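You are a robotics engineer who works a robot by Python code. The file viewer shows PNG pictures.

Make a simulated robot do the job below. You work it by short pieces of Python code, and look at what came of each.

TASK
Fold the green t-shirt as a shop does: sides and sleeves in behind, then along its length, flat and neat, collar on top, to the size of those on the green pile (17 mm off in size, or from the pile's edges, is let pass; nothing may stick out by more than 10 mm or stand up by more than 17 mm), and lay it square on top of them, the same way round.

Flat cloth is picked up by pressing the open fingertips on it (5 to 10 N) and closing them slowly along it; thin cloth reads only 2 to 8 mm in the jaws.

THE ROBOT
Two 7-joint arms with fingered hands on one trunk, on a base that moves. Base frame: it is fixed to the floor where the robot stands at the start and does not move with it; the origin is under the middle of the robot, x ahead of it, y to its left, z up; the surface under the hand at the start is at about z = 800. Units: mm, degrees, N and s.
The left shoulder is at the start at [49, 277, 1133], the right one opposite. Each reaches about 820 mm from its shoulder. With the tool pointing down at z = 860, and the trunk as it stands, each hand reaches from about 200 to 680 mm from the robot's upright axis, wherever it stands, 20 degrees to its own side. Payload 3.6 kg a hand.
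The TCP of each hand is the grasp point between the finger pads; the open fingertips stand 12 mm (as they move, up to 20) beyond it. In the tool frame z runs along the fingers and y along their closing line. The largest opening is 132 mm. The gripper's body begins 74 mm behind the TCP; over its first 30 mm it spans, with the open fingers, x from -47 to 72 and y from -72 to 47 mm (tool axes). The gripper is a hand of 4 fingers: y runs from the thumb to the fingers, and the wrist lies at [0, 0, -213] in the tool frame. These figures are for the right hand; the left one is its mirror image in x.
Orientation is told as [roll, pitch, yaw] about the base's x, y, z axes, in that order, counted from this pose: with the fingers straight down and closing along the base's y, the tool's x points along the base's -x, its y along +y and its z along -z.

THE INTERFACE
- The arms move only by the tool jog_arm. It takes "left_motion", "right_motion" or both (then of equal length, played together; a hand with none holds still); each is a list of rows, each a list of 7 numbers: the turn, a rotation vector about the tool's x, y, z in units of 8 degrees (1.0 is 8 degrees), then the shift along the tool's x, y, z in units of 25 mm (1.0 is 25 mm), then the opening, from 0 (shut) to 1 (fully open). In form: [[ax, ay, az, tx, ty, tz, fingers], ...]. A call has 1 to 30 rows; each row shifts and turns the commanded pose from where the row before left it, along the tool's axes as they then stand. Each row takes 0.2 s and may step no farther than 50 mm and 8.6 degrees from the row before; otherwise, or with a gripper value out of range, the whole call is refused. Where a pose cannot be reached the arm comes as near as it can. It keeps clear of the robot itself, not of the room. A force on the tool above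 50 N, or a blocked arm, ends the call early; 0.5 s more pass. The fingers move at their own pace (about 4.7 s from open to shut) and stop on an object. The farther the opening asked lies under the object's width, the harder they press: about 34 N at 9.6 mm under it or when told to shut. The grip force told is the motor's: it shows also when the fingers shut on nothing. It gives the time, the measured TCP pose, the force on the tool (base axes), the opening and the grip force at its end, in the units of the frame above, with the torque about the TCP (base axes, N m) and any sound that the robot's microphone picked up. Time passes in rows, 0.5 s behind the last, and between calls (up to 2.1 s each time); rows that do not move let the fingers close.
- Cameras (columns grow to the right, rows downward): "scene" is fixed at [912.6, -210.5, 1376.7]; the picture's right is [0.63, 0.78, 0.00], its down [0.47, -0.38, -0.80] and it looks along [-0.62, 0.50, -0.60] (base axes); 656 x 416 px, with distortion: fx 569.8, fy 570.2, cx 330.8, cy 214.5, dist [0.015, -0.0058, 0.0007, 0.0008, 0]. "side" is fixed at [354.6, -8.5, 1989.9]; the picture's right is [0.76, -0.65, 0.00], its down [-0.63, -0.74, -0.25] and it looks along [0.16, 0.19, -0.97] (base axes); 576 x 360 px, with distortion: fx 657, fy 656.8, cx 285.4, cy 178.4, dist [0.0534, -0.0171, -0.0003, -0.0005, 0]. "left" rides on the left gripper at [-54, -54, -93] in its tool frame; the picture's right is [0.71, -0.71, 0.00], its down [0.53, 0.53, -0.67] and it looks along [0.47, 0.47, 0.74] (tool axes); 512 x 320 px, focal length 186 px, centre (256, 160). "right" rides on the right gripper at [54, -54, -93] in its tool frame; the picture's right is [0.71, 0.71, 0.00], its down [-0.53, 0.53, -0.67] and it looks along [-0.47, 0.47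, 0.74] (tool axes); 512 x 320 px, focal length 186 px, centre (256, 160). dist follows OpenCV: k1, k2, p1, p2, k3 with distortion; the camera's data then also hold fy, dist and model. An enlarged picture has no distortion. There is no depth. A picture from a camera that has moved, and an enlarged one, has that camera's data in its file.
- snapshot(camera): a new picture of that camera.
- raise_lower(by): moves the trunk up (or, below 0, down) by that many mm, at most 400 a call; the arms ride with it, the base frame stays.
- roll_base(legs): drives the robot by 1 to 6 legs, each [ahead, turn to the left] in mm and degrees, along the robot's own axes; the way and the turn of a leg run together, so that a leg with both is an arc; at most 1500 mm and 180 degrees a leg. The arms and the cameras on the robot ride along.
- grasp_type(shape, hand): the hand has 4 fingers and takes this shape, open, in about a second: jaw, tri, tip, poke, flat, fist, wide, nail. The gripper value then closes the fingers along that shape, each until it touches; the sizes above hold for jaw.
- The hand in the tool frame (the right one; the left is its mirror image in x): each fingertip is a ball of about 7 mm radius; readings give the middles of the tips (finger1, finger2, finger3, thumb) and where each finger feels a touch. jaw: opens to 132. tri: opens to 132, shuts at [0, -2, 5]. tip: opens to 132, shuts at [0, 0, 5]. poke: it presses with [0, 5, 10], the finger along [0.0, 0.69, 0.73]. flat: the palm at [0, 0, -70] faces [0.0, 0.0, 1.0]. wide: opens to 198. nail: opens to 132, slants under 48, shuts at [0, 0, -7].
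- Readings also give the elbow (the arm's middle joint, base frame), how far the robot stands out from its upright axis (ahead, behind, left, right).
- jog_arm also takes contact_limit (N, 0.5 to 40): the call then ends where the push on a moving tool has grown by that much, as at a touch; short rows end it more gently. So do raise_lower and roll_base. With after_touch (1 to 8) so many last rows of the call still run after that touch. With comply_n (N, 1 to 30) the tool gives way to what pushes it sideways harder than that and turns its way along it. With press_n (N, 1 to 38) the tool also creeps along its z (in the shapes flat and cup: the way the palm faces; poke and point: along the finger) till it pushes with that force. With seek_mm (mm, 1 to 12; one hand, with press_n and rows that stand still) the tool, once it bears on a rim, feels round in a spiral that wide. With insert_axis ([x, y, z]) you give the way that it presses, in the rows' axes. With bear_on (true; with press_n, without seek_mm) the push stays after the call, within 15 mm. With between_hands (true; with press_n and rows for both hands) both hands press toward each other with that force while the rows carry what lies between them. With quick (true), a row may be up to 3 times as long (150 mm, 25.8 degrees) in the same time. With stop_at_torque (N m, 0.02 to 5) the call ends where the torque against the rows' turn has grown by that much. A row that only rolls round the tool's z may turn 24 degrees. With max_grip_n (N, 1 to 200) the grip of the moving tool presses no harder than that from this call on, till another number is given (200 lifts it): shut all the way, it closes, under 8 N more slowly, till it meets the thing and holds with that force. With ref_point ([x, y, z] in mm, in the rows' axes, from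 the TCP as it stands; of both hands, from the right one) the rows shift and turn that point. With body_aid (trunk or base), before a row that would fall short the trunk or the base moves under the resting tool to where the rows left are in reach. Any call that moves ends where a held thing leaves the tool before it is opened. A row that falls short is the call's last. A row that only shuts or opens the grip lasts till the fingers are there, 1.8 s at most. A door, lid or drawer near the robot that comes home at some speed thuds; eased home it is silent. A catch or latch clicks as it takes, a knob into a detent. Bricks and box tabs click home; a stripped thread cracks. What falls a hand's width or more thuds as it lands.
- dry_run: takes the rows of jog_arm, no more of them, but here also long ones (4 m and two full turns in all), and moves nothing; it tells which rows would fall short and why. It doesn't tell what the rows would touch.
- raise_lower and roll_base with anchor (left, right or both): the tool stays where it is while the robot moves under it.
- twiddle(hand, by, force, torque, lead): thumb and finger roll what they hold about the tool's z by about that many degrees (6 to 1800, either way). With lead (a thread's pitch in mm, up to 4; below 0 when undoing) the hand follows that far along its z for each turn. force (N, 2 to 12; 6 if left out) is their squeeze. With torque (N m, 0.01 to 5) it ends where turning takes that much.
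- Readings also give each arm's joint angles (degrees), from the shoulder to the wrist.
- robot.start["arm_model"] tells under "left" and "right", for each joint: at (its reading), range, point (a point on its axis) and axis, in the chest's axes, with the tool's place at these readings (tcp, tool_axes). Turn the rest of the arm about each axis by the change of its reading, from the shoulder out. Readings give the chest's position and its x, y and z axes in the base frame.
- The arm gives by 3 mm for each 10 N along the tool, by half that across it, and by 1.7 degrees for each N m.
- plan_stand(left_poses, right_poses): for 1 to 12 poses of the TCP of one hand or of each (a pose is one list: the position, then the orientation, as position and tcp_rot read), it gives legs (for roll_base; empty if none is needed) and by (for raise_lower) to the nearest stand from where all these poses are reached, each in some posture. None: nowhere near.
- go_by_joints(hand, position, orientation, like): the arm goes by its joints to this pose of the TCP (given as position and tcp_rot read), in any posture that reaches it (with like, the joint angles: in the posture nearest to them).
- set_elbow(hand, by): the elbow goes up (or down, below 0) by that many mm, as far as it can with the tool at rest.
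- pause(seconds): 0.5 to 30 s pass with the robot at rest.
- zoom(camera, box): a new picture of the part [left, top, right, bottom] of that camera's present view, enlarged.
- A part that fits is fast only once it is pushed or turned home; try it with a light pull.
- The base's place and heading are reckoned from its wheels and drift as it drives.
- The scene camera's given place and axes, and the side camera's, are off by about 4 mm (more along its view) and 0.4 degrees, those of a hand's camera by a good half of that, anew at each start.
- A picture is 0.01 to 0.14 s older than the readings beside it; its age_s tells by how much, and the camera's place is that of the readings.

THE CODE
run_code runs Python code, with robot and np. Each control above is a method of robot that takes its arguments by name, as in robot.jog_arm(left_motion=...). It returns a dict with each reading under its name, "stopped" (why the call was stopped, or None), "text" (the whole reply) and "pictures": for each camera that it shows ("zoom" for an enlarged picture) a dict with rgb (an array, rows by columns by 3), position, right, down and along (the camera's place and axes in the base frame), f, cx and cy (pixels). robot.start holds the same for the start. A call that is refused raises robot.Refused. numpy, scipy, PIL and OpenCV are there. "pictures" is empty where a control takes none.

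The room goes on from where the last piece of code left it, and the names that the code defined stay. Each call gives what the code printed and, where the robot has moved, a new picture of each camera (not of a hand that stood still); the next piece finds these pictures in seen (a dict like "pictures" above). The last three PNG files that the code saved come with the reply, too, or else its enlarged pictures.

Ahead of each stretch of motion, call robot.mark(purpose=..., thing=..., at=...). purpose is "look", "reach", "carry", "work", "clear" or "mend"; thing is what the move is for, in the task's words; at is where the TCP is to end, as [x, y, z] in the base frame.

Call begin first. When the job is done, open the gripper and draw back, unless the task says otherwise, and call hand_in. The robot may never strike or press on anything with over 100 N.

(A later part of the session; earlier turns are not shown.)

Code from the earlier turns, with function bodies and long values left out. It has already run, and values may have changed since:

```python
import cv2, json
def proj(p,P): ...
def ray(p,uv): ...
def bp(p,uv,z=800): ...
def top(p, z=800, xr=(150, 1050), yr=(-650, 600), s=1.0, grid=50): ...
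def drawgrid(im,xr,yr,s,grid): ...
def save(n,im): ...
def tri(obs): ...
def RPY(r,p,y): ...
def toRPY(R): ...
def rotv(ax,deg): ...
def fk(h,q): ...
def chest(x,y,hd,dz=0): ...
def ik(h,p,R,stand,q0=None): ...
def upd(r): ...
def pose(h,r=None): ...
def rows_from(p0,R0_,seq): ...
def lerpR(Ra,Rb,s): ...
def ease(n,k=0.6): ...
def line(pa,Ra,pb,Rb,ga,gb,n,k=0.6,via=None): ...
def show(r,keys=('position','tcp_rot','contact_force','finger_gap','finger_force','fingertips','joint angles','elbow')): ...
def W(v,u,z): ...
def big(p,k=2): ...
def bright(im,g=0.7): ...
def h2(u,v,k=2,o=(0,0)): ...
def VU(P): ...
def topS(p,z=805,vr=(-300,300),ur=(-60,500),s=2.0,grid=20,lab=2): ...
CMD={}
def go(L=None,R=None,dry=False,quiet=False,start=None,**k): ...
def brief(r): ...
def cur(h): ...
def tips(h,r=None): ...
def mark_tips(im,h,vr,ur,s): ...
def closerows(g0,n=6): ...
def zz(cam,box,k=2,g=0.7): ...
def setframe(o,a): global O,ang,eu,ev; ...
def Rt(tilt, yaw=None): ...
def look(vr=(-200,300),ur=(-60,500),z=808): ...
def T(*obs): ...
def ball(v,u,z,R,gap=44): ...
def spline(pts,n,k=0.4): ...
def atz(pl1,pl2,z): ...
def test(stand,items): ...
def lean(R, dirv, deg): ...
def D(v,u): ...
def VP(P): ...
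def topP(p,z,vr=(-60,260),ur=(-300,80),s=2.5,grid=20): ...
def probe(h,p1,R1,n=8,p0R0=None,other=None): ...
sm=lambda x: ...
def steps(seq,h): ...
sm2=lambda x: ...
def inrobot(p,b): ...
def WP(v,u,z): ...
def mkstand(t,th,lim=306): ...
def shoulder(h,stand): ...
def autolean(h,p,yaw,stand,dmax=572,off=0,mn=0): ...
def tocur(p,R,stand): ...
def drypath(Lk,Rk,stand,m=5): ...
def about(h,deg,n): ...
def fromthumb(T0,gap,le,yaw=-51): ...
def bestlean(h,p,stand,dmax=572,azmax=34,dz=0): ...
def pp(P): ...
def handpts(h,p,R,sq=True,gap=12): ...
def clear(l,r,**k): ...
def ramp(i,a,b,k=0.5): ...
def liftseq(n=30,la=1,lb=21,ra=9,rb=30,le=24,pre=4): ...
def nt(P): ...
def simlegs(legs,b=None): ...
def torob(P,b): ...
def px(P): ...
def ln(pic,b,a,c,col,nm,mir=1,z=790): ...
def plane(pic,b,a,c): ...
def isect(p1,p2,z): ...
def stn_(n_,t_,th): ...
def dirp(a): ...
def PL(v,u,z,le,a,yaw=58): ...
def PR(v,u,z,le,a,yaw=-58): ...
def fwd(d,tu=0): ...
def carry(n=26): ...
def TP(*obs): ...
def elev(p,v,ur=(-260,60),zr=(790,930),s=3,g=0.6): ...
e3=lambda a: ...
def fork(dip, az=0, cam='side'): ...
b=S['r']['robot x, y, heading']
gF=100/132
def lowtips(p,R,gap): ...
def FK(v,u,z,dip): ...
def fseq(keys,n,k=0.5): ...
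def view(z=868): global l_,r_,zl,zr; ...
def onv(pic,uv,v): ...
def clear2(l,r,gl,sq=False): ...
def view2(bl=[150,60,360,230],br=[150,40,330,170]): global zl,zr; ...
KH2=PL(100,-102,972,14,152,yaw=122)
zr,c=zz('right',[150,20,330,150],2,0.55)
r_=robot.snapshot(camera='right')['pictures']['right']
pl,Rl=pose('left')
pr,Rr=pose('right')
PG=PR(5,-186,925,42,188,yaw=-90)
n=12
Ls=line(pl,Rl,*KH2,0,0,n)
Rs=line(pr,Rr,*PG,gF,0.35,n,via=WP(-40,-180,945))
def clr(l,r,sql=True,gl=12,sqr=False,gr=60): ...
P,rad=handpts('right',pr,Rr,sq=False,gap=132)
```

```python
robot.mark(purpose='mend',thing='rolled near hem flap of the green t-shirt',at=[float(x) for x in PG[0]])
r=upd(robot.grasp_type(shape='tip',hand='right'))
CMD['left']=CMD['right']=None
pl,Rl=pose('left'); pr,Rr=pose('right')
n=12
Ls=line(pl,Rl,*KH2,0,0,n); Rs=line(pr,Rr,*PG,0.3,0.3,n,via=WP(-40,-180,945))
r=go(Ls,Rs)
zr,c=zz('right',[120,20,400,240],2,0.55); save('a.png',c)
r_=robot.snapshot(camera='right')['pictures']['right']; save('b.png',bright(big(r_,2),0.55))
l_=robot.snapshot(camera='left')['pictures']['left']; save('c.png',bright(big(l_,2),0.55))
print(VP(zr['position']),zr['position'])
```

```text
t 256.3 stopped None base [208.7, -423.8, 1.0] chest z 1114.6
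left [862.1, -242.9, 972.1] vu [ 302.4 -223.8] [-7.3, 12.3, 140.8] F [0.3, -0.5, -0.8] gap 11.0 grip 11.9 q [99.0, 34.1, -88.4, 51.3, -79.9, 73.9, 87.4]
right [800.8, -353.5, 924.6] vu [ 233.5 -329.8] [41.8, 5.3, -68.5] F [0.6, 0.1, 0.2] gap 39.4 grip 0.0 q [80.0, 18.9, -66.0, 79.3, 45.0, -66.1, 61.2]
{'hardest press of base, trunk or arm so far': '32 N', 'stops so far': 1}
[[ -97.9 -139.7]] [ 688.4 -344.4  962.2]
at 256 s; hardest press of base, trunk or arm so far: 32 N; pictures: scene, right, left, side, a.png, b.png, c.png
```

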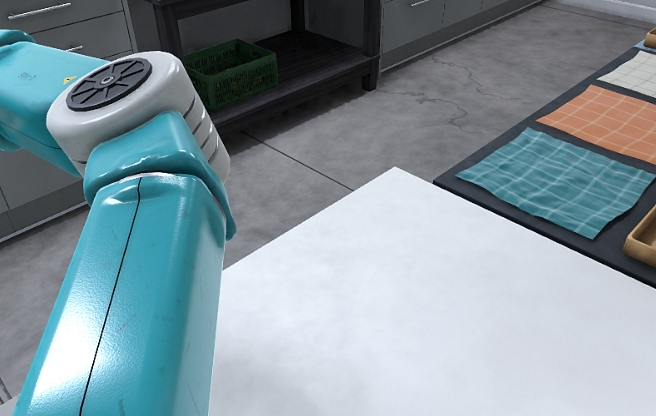

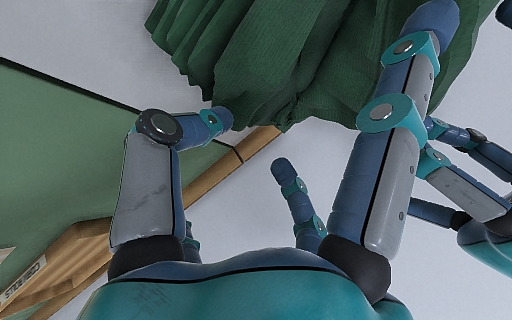

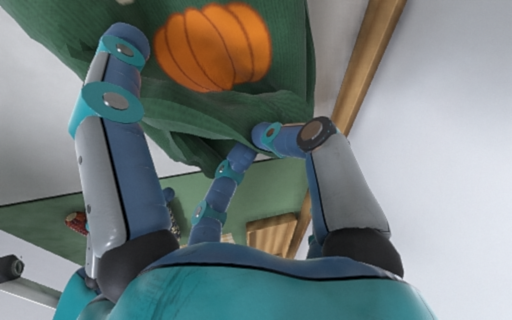

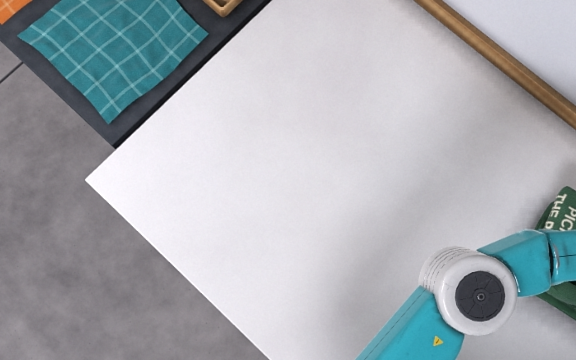

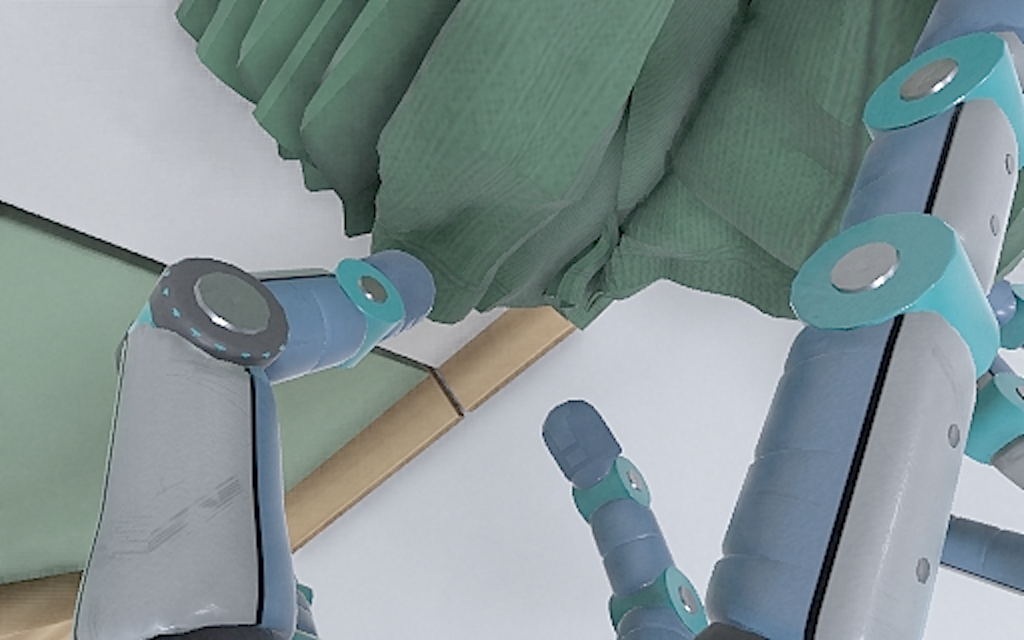

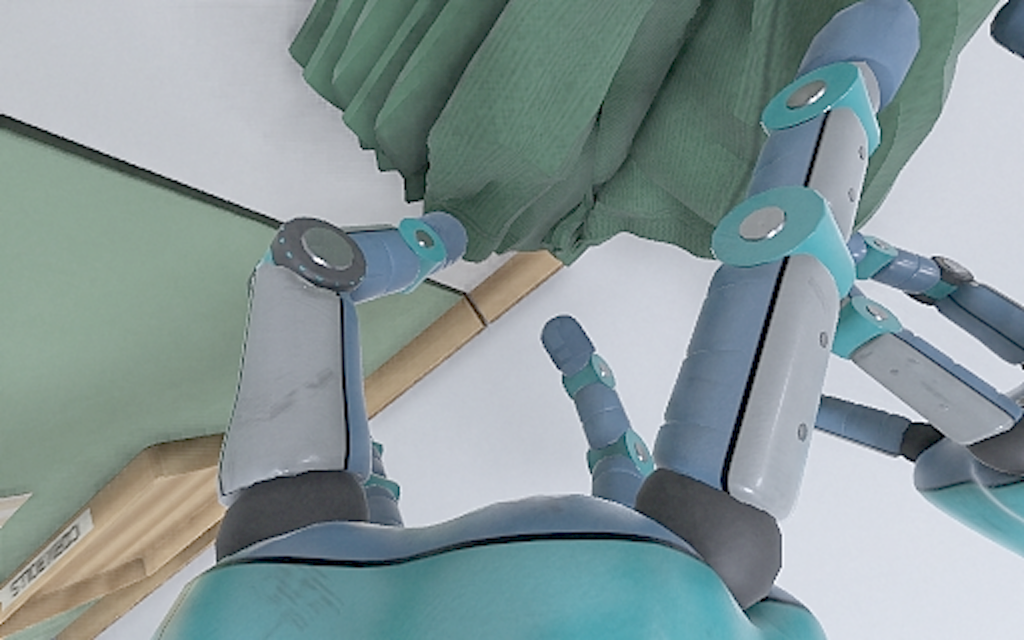

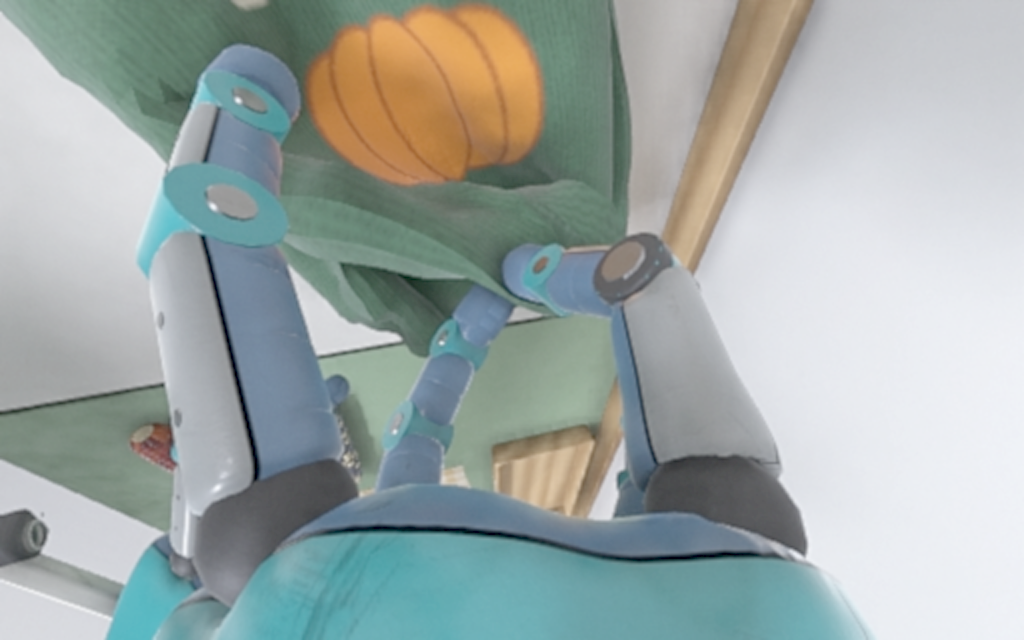

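```python
zr,c=zz('right',[190,40,330,150],2,0.5)
im=np.ascontiguousarray(c.copy())
def mark_(im,pic,P,col,k=2,r=5):
    uv=np.ravel(proj(pic,P)); cv2.circle(im,(int(uv[0]*k+ (k-1)/2),int(uv[1]*k+(k-1)/2)),r,col,1)
for (v,u,z,col) in [(45,-188,885,(255,0,0)),(30,-188,875,(255,255,0)),(20,-188,860,(0,255,255)),(45,-205,885,(255,0,255)),(20,-140,882,(255,255,255))]:
    mark_(im,zr,WP(v,u,z),col)
save('a.png',im)
save('b.png',elev(zr,35,(-240,-100),(830,930),7))
```

```text
at 256 s; hardest press of base, trunk or arm so far: 32 N; pictures: a.png, b.png
```

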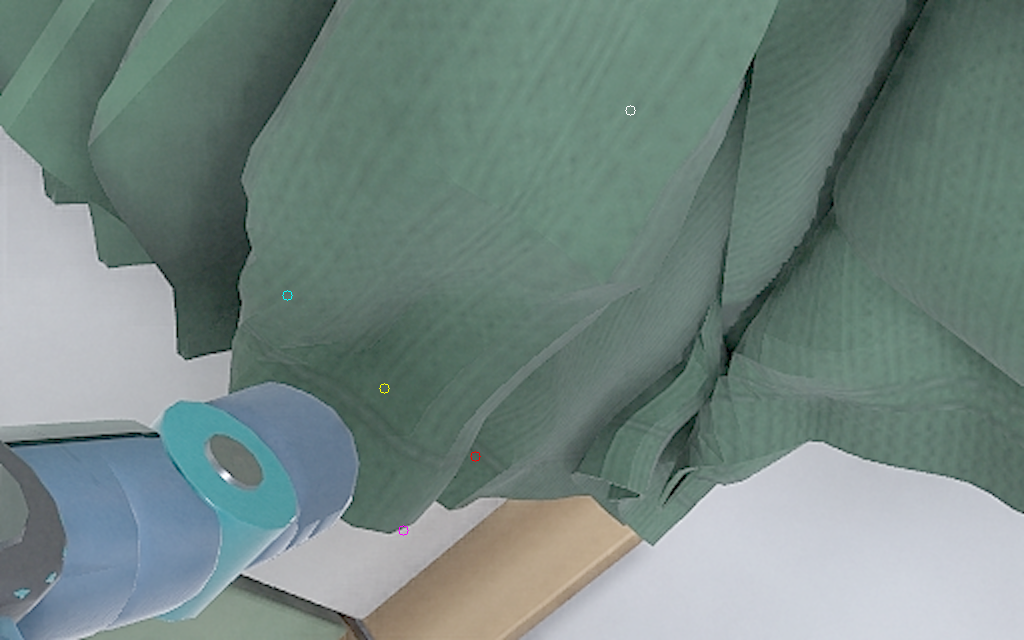

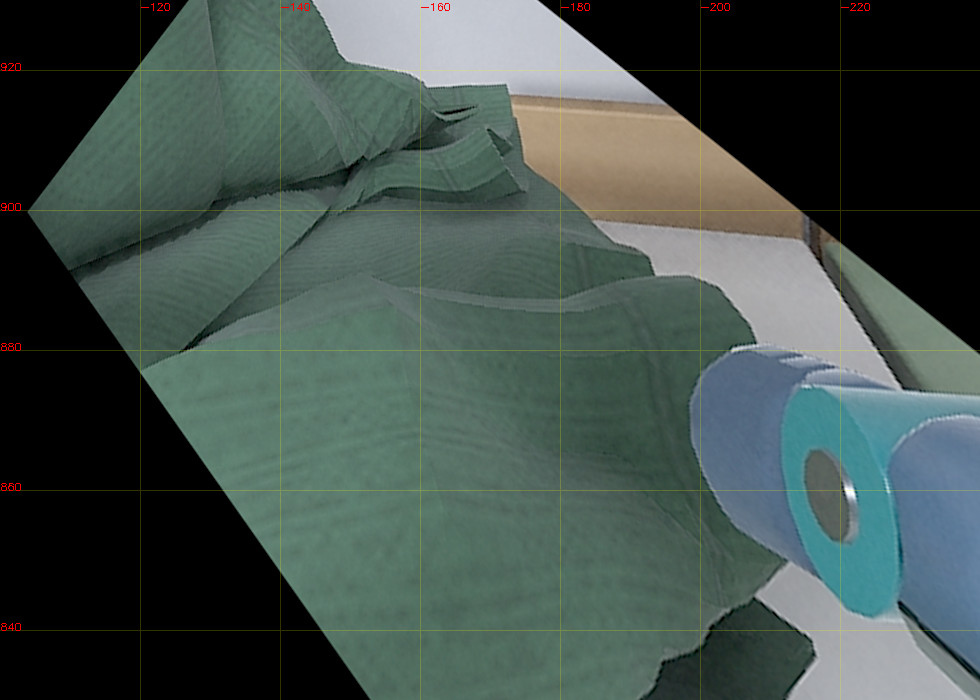

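```python
CMD['left']=CMD['right']=None
pr,Rr=pose('right')
G=PR(42,-187,880,39,188,yaw=-90)
Rs=line(pr,Rr,*G,0.3,0.23,7,via=WP(24,-187,905))
Rs+= [(G[0],G[1],0.12),(G[0],G[1],0.0),(G[0],G[1],0.0)]
go(None,Rs,dry=True)
print([clr(pose('left'),r,gr=30) for r in Rs])
robot.mark(purpose='mend',thing='rolled near hem flap of the green t-shirt',at=[float(x) for x in G[0]])
r=go(None,Rs,max_grip_n=12)
print(r['right_fingertips'], [ (k,r[k]) for k in r if 'touch' in k])
zr,c=zz('right',[150,40,370,210],2,0.5); save('a.png',c)
```

```text
every row is in reach
right fingertips at the last pose, as now bent (base frame): [[800.0, -259.0, 893.0], [859.0, -335.0, 893.0], [866.0, -432.0, 877.0], [819.0, -347.0, 860.0]]
[48.8, 48.8, 50.2, 53.4, 56.6, 57.0, 55.9, 55.9, 55.9, 55.9]
t 259.8 stopped None base [208.7, -423.8, 1.0] chest z 1115.2
left [862.1, -243.1, 972.0] vu [ 302.4 -224. ] [-7.3, 12.3, 140.7] F [0.0, -0.1, -0.7] gap 11.0 grip 12.2 q [98.9, 34.0, -88.4, 51.3, -79.9, 73.9, 87.3]
right [836.4, -343.1, 880.4] vu [ 269.8 -321.9] [38.8, 4.9, -68.8] F [0.4, 0.2, 0.2] gap 13.7 grip 11.5 q [80.3, 11.4, -67.6, 60.6, 49.2, -58.3, 52.2]
{'left_mean force': [0.12, -0.15, -0.87], 'right_mean force': [0.48, 0.25, 0.24], 'hardest press of base, trunk or arm so far': '32 N', 'stops so far': 1}
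[[84.7, 0.2, 0.2], [0.9, 4.8, 1.3], [-81.9, 0.9, 1.3], [-0.1, -7.6, 2.7]] []
at 260 s; hardest press of base, trunk or arm so far: 32 N; pictures: scene, right, side, a.png
```

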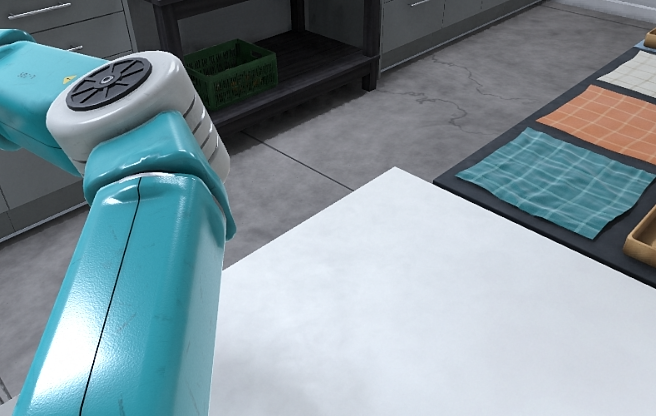

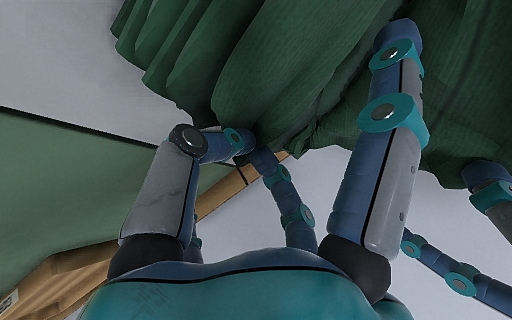

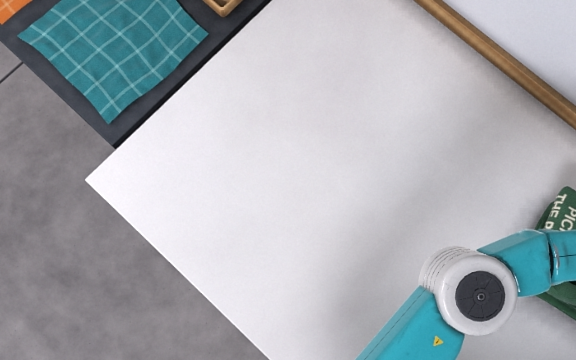

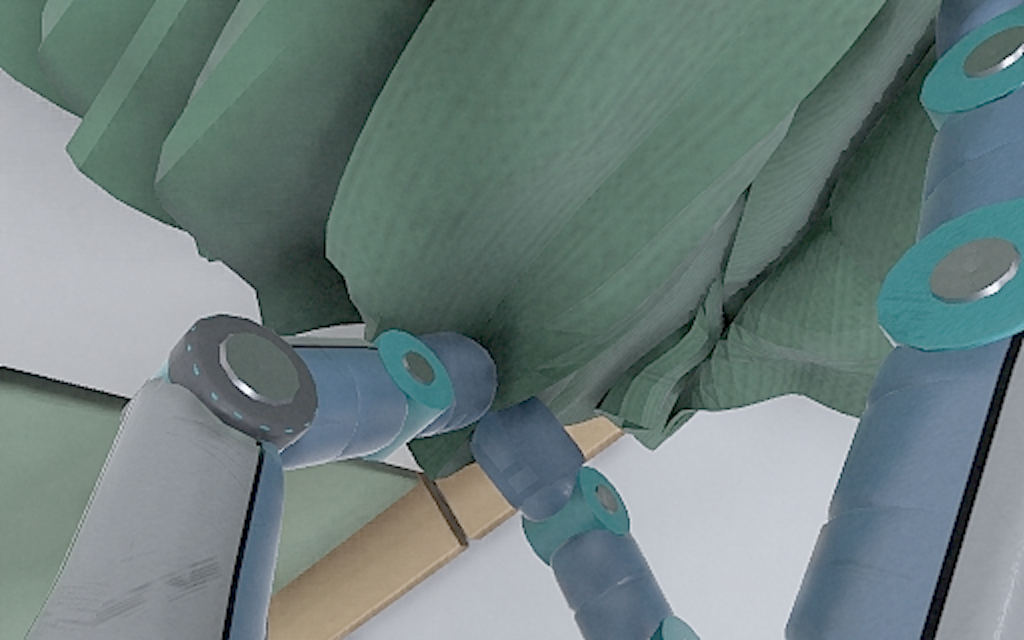

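```python
CMD['left']=CMD['right']=None
pr,Rr=pose('right')
U1=PR(44,-186,906,50,188,yaw=-90)
Rs=line(pr,Rr,*U1,0,0,7)
go(None,Rs,dry=True)
print([clr(pose('left'),r,gr=12,sqr=True) for r in Rs])
robot.mark(purpose='mend',thing='rolled near hem flap of the green t-shirt',at=[float(x) for x in U1[0]])
r=go(None,Rs)
print(r['right_fingertips'], [ (k,r[k]) for k in r if 'touch' in k])
zr,c=zz('right',[150,20,370,190],2,0.5); save('a.png',c)
```

```text
every row is in reach
right fingertips at the last pose, as now bent (base frame): [[807.0, -264.0, 914.0], [841.0, -339.0, 909.0], [869.0, -415.0, 896.0], [834.0, -341.0, 899.0]]
[56.5, 57.4, 58.5, 57.0, 55.3, 53.7, 52.7]
t 261.8 stopped None base [208.7, -423.8, 1.0] chest z 1115.2
left [862.1, -243.1, 972.0] vu [ 302.4 -224. ] [-7.3, 12.3, 140.7] F [0.1, -0.2, -0.8] gap 11.0 grip 11.8 q [98.9, 34.0, -88.4, 51.3, -79.9, 73.9, 87.3]
right [836.7, -339.7, 905.7] vu [ 270.3 -318.6] [49.6, 6.3, -67.6] F [0.5, 0.2, 0.1] gap 11.8 grip 11.6 q [77.7, 15.4, -67.8, 71.0, 36.0, -55.1, 62.7]
{'hardest press of base, trunk or arm so far': '32 N', 'stops so far': 1}
[[75.2, 0.7, 4.2], [0.9, 4.8, 1.3], [-78.7, 0.4, 3.3], [-0.4, -7.1, 2.8]] []
at 262 s; hardest press of base, trunk or arm so far: 32 N; pictures: scene, right, side, a.png
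```

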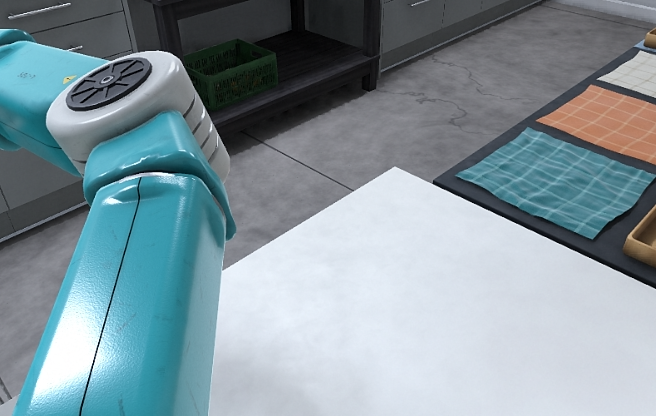

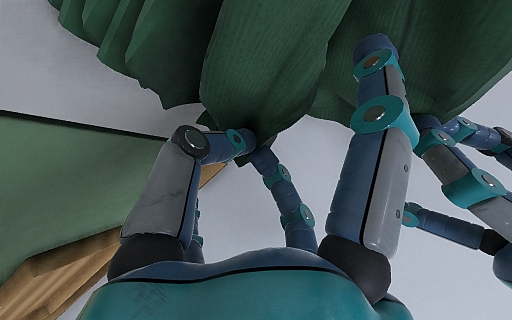

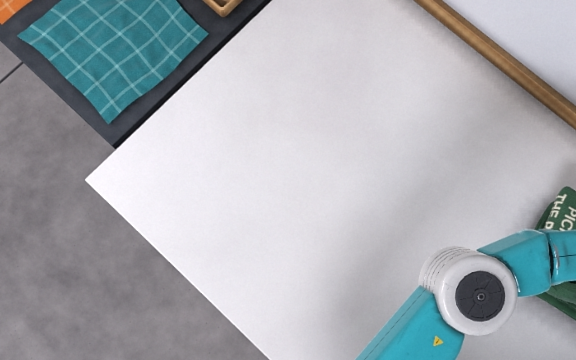

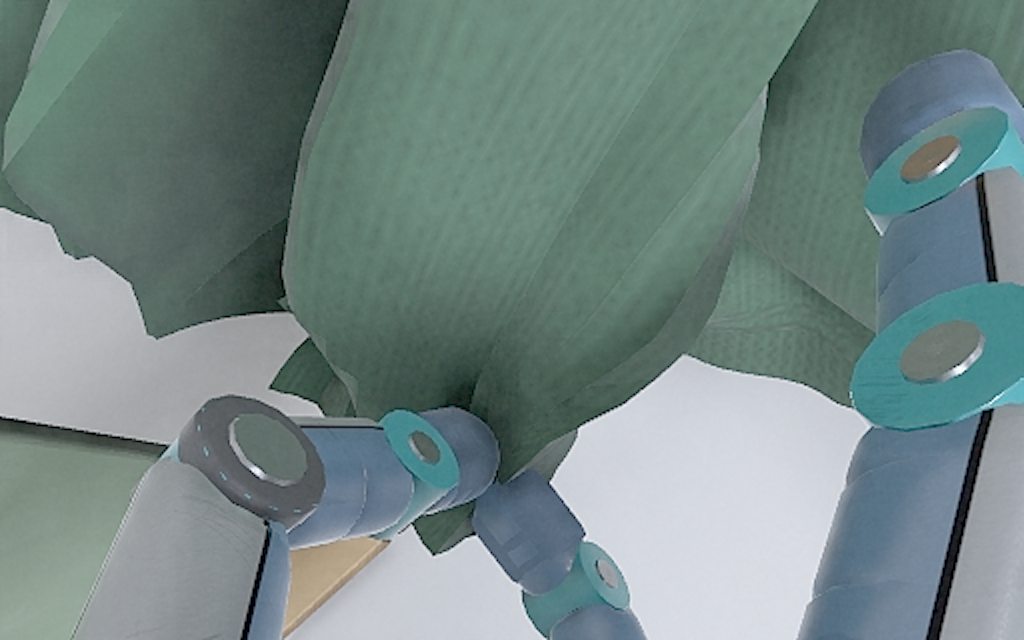

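```python
zr,c=zz('right',[170,70,300,180],2,0.45); 
im=np.ascontiguousarray(c.copy())
for (v,u,z,col) in [(45,-205,860,(255,0,0)),(30,-205,860,(255,255,0)),(60,-205,860,(0,255,255)),(80,-205,860,(255,0,255)),(45,-205,880,(255,255,255)),(45,-205,900,(255,255,255))]:
    mark_(im,zr,WP(v,u,z),col)
save('a.png',im)
zl,c=zz('left',[100,60,340,230],2,0.5); save('b.png',c)
print(VP(zl['position']),zl['position'],VP(zr['position']),zr['position'])
r_=robot.snapshot(camera='right')['pictures']['right']; save('c.png',elev(r_,35,(-260,0),(820,980),4,0.5))
```

```text
[[ 97.7 -17.9]] [ 832.1 -164.3 1057.2] [[ -63.4 -139.5]] [ 720.8 -332.7  930.2]
at 262 s; hardest press of base, trunk or arm so far: 32 N; pictures: a.png, b.png, c.png
```

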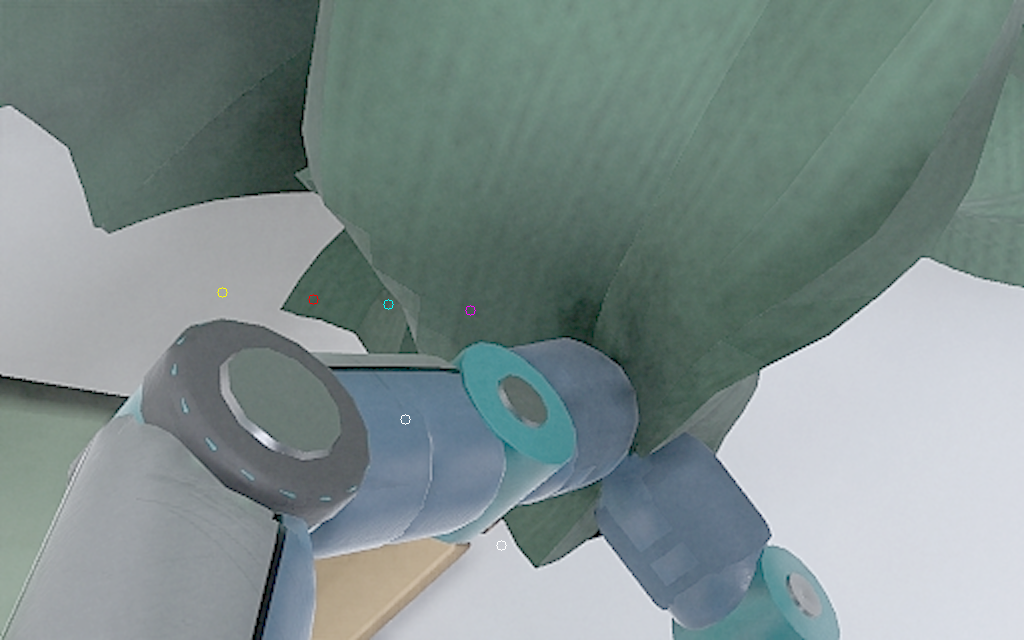

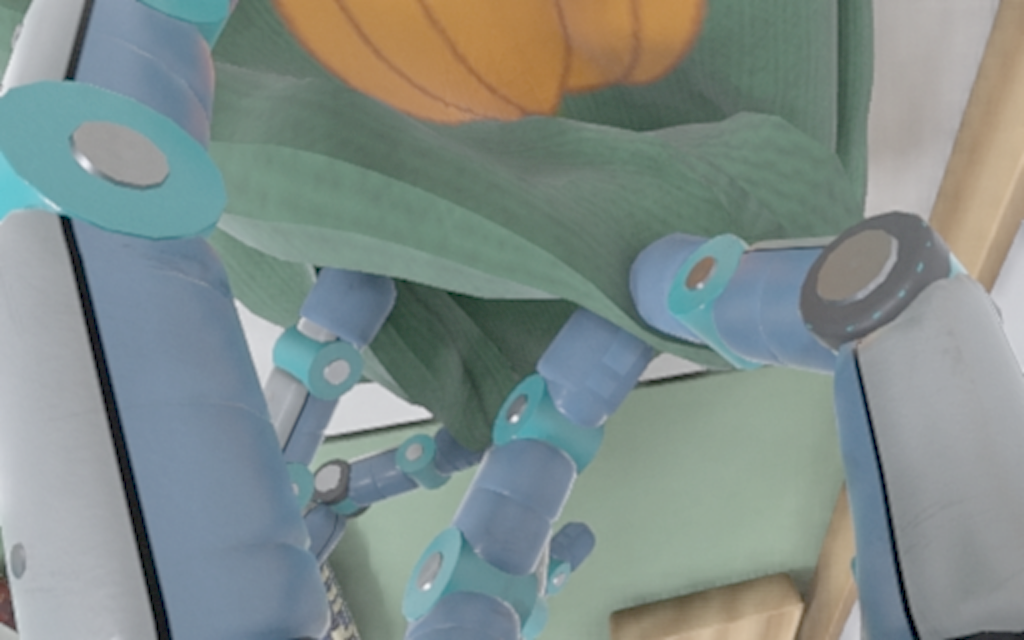

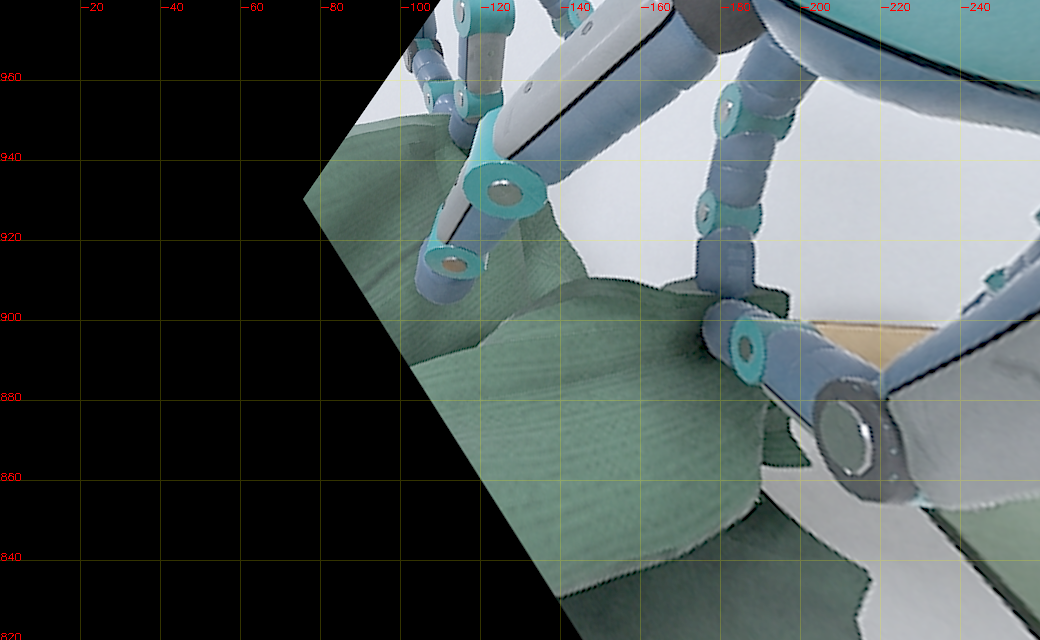

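```python
CMD['left']=CMD['right']=None
pr,Rr=pose('right')
U2=PR(78,-187,915,56,188,yaw=-90)
Rs=line(pr,Rr,*U2,0,0,8,via=WP(52,-186,922))
go(None,Rs,dry=True)
print([clr(pose('left'),r,gr=12,sqr=True) for r in Rs])
sh=shoulder('right',b); 
for p,R,g in Rs[::3]+[Rs[-1]]:
    w=p-213*R[:,2]; print(np.linalg.norm(w-sh).round(), np.degrees(np.arctan2(*(w-sh)[1::-1])).round(1))
```

```text
every row is in reach
right fingertips at the last pose, as now bent (base frame): [[844.0, -261.0, 922.0], [874.0, -330.0, 919.0], [903.0, -401.0, 905.0], [869.0, -331.0, 908.0]]
[51.1, 48.0, 44.0, 39.8, 35.8, 32.9, 30.9, 29.9]
523.0 33.2
528.0 32.9
541.0 32.4
544.0 32.3
at 262 s; hardest press of base, trunk or arm so far: 32 N; pictures: scene, side
```

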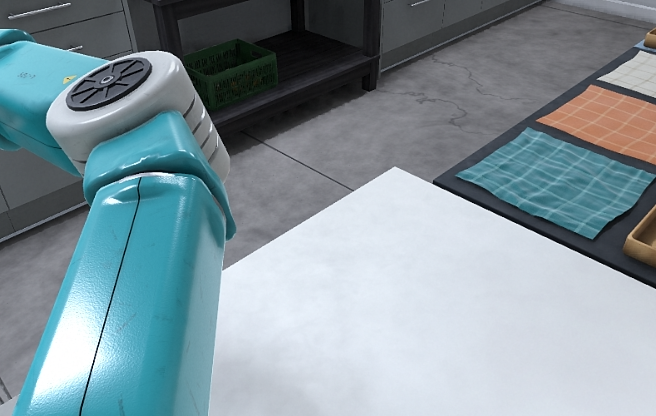

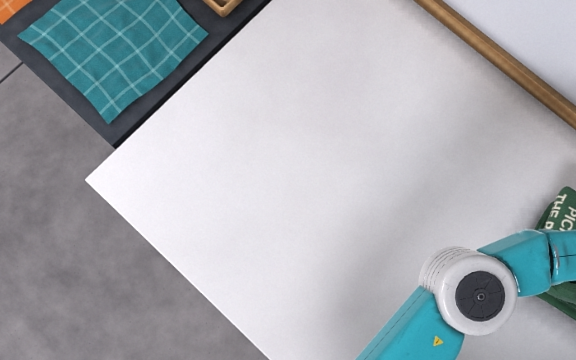

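```python
robot.mark(purpose='mend',thing='rolled near hem flap of the green t-shirt',at=[float(x) for x in U2[0]])
r=go(None,Rs)
zr,c=zz('right',[130,20,350,190],2,0.45); 
im=np.ascontiguousarray(c.copy())
for (v,u,z,col) in [(45,-205,860,(255,0,0)),(30,-205,860,(255,255,0)),(60,-205,860,(0,255,255)),(80,-205,860,(255,0,255)),(100,-205,860,(255,255,255)),(80,-205,880,(255,255,255))]:
    mark_(im,zr,WP(v,u,z),col)
save('a.png',im)
zl,c=zz('left',[100,60,340,230],2,0.5); save('b.png',c)
```

```text
t 263.7 stopped None base [208.7, -423.8, 1.0] chest z 1115.2
left [862.1, -243.0, 972.0] vu [ 302.4 -223.9] [-7.3, 12.3, 140.7] F [0.2, -0.1, -1.1] gap 11.0 grip 12.3 q [98.9, 34.0, -88.4, 51.3, -79.9, 73.9, 87.3]
right [870.4, -331.4, 915.0] vu [ 304.5 -312.6] [55.6, 6.5, -67.0] F [0.1, 0.2, -0.2] gap 11.8 grip 12.0 q [78.0, 12.4, -67.0, 62.7, 31.3, -47.5, 62.1]
{'hardest press of base, trunk or arm so far': '32 N', 'stops so far': 1}
at 264 s; hardest press of base, trunk or arm so far: 32 N; pictures: scene, right, side, a.png, b.png
```

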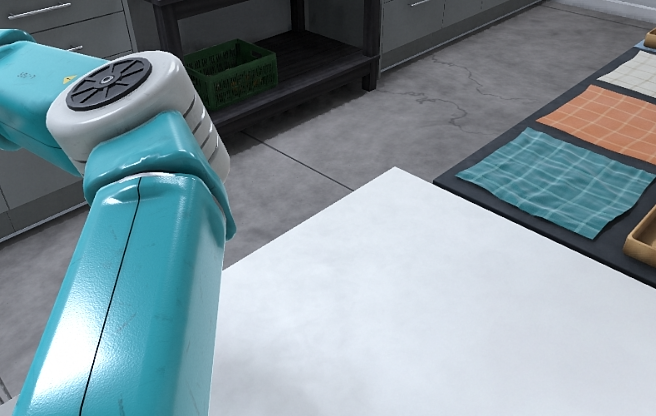

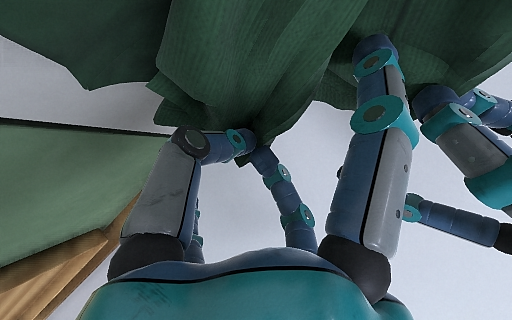

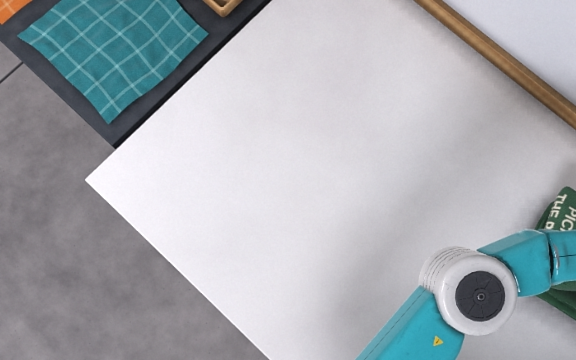

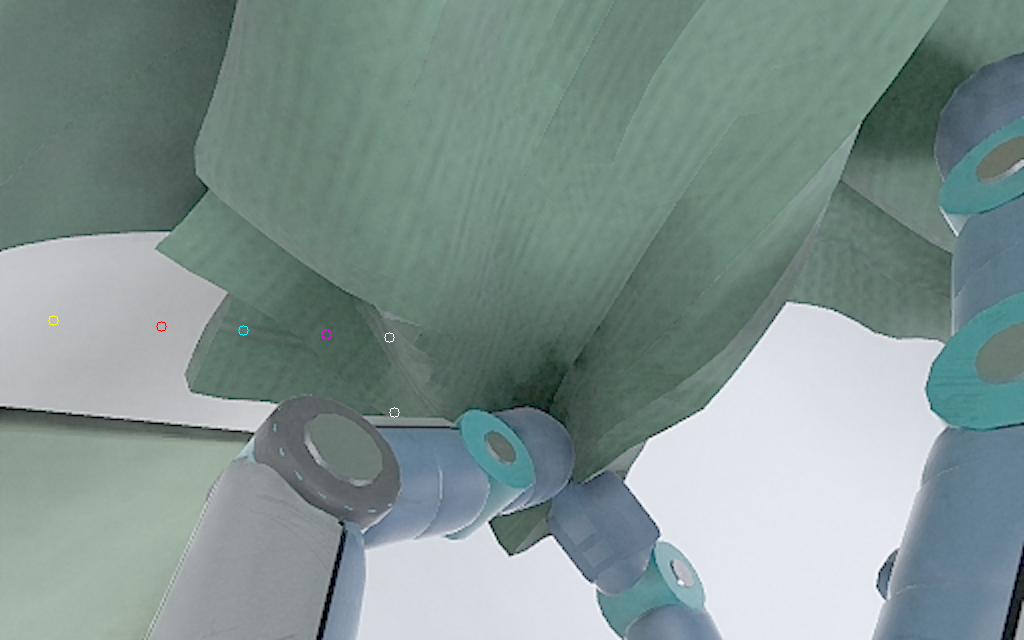

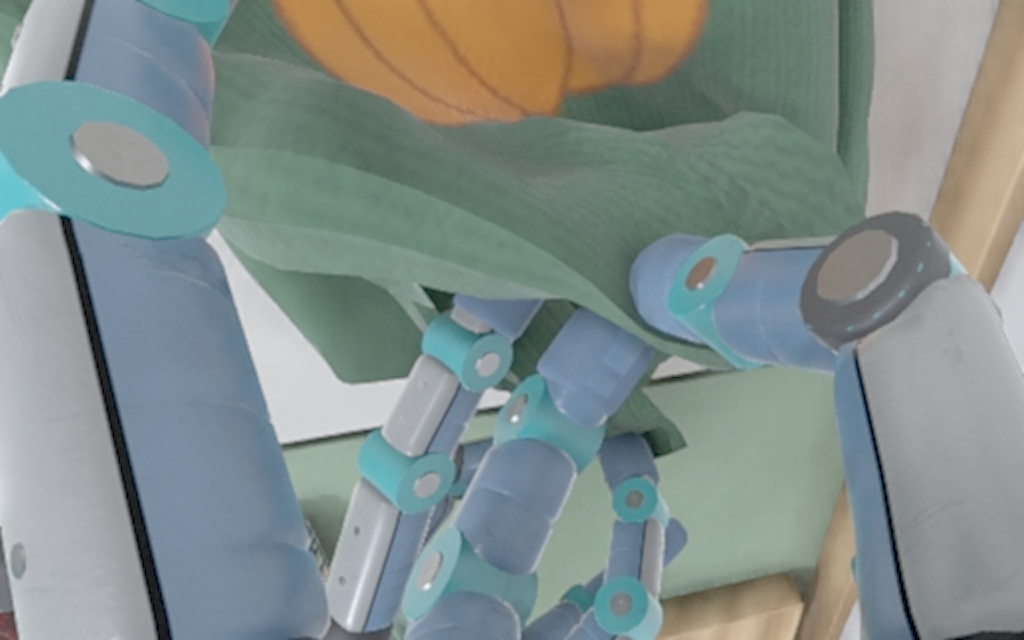

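```python
def clahe(im,cl=3.0):
    lab=cv2.cvtColor(np.ascontiguousarray(im),cv2.COLOR_RGB2LAB); lab[...,0]=cv2.createCLAHE(cl,(4,4)).apply(lab[...,0]); return cv2.cvtColor(lab,cv2.COLOR_LAB2RGB)
zr2,c=zz('right',[135,55,245,140],2,0.45); save('a.png',clahe(c))
zr3,c=zz('right',[200,90,320,185],2,0.45); save('b.png',clahe(c))
zl,c=zz('left',[170,130,290,215],2,0.5); save('c.png',clahe(c))
print(VP(zr2['position']),zr2['position'])
```

```text
[[ -31.3 -142.6]] [ 752.1 -324.9  929. ]
at 264 s; hardest press of base, trunk or arm so far: 32 N; pictures: a.png, b.png, c.png
```

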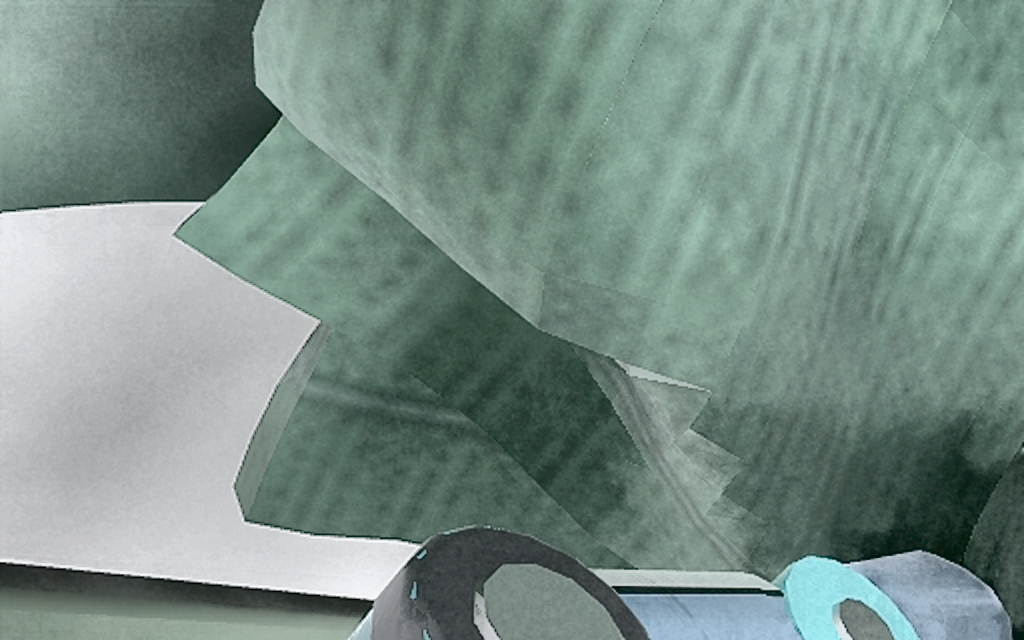

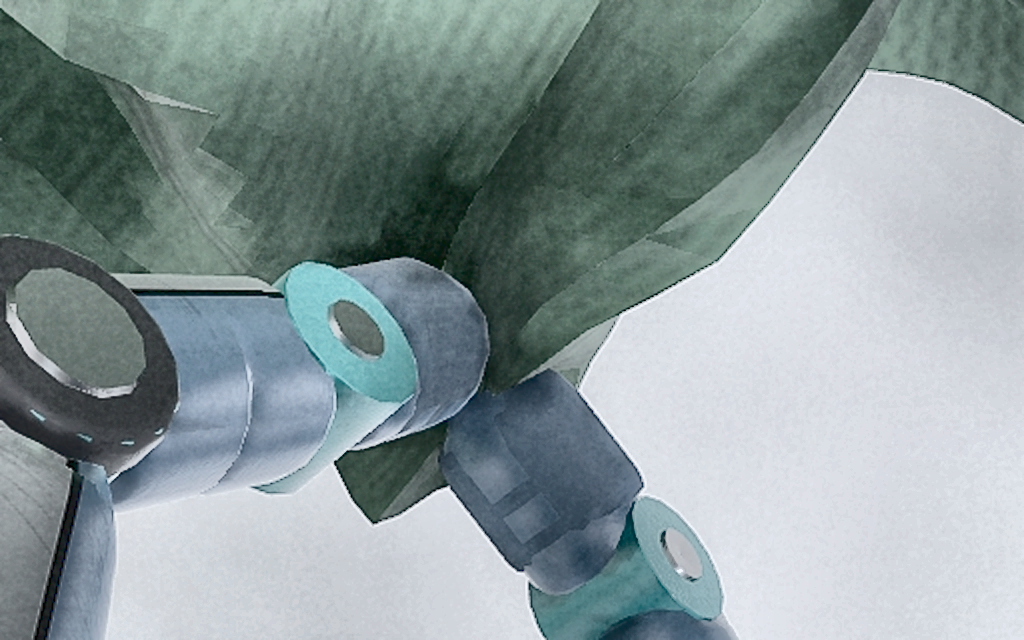

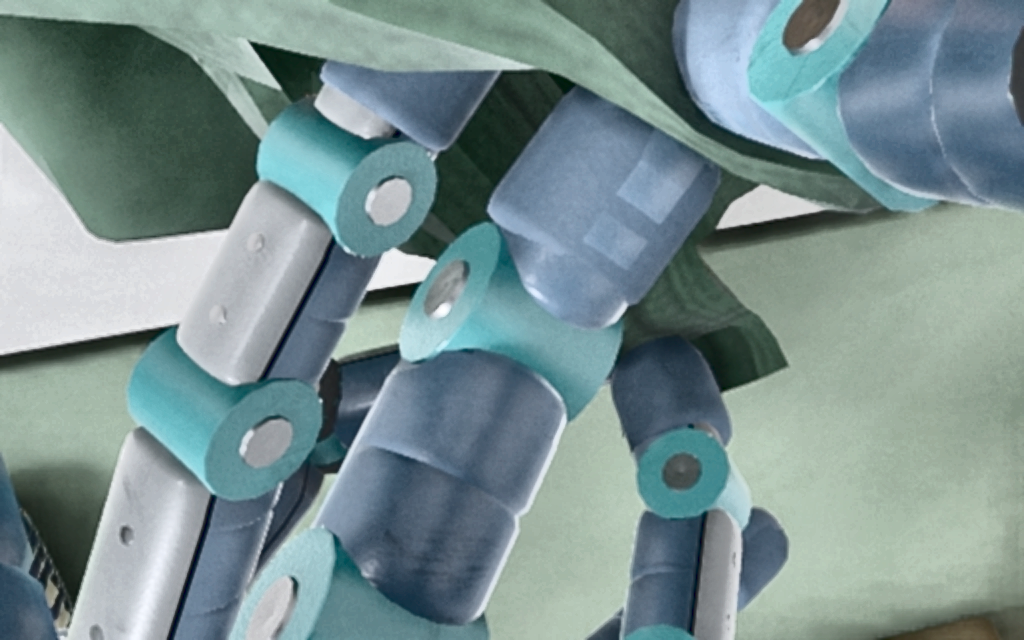

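```python
print(TP((zl,(785,365)),(zr3,(375,522))))
print(TP((zl,(725,388)),(zr3,(375,522))))
print(TP((zl,(785,365)),(zr3,(620,315))))
for z in (895,905,915,925): print(z,VP(bp(zl,h2(785,365),z)),VP(bp(zl,h2(725,388),z)),VP(bp(zl,h2(755,312),z)))
for uv in [(175,235),(320,322),(235,490),(245,520),(255,85),(540,330),(630,365)]:
    print(uv,[ (z,VP(bp(zr2,h2(*uv),z))[0].tolist()) for z in (855,862,870,880)])
```

```text
([104.1, -218.9], 910.4, [(0.3, 3.8), (-0.2, -5.3)])
([93.2, -213.8], 913.0, [(-0.1, -0.5), (0.0, 0.8)])
([104.2, -185.1], 921.8, [(-8.1, -30.8), (4.2, 43.2)])
895 [[ 105.1 -237.6]] [[  92.6 -238.5]] [[ 102.5 -219.2]]
905 [[ 104.6 -224.1]] [[  92.9 -224.9]] [[ 102.2 -206.8]]
915 [[ 104.1 -210.6]] [[  93.2 -211.3]] [[ 101.9 -194.4]]
925 [[ 103.7 -197. ]] [[  93.5 -197.7]] [[ 101.6 -182. ]]
(175, 235) [(855, [43.2, -195.7]), (862, [36.2, -190.7]), (870, [28.1, -185.0]), (880, [18.0, -177.8])]
(320, 322) [(855, [58.9, -201.7]), (862, [50.3, -196.1]), (870, [40.6, -189.7]), (880, [28.4, -181.7])]
(235, 490) [(855, [60.4, -220.5]), (862, [51.7, -213.2]), (870, [41.8, -204.7]), (880, [29.4, -194.2])]
(245, 520) [(855, [63.4, -224.4]), (862, [54.4, -216.6]), (870, [44.2, -207.8]), (880, [31.4, -196.8])]
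(255, 85) [(855, [43.3, -183.5]), (862, [36.3, -179.6]), (870, [28.2, -175.2]), (880, [18.1, -169.7])]
(540, 330) [(855, [83.9, -199.8]), (862, [73.0, -194.4]), (870, [60.6, -188.2]), (880, [45.0, -180.5])]
(630, 365) [(855, [101.0, -202.9]), (862, [88.4, -197.2]), (870, [74.1, -190.7]), (880, [56.3, -182.6])]
at 264 s; hardest press of base, trunk or arm so far: 32 N; pictures: none, as the robot has not moved
```

```python
from scipy.interpolate import PchipInterpolator
def pseq(keys,n,h='right',k=0.5,g=0):
    K=np.array(keys,float); d=np.r_[0,np.cumsum(np.linalg.norm(np.diff(K[:,:3],axis=0),axis=1)+1e-3)]; d/=d[-1]
    F=PR if h=='right' else PL; out=[]
    for x in PchipInterpolator(d,K)(ease(n,k)):
        p,R=F(*x[:5],yaw=x[5]); out.append((p,R,float(np.clip(x[6],0,1)) if len(x)>6 else g))
    return out
CMD['left']=CMD['right']=None
Rs=pseq([(78,-187,915,56,188,-90),(84,-187,896,55,188,-90),(70,-187,882,52,188,-90),(48,-187,876,48,188,-90)],12)
print(steps(Rs,'right')); go(None,Rs,dry=True)
print([clr(pose('left'),r,gr=12,sqr=True) for r in Rs])
robot.mark(purpose='mend',thing='near hem flap of the green t-shirt',at=[float(x) for x in Rs[-1][0]])
r=go(None,Rs)
zr,c=zz('right',[130,10,370,195],2,0.45); save('a.png',c)
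zl,c=zz('left',[130,100,330,240],2,0.5); save('b.png',c)
```

```text
(np.float64(1.2), np.float64(7.4))
every row is in reach
right fingertips at the last pose, as now bent (base frame): [[816.0, -269.0, 882.0], [846.0, -338.0, 880.0], [873.0, -410.0, 866.0], [839.0, -340.0, 869.0]]
[31.5, 34.0, 37.3, 41.4, 46.3, 52.7, 56.4, 59.2, 61.8, 64.2, 66.1, 67.5]
t 266.6 stopped None base [208.7, -423.8, 1.0] chest z 1114.5
left [862.1, -243.1, 972.0] vu [ 302.4 -224. ] [-7.3, 12.3, 140.7] F [-0.1, -0.2, -0.8] gap 11.0 grip 11.9 q [98.9, 34.1, -88.4, 51.3, -79.9, 73.9, 87.3]
right [841.9, -340.3, 876.4] vu [ 275.5 -319.5] [48.0, 6.0, -67.9] F [0.6, 0.1, 0.2] gap 11.8 grip 12.1 q [76.7, 13.4, -69.3, 66.1, 36.8, -52.2, 61.3]
{'hardest press of base, trunk or arm so far': '32 N', 'stops so far': 1}
at 267 s; hardest press of base, trunk or arm so far: 32 N; pictures: scene, right, side, a.png, b.png
```

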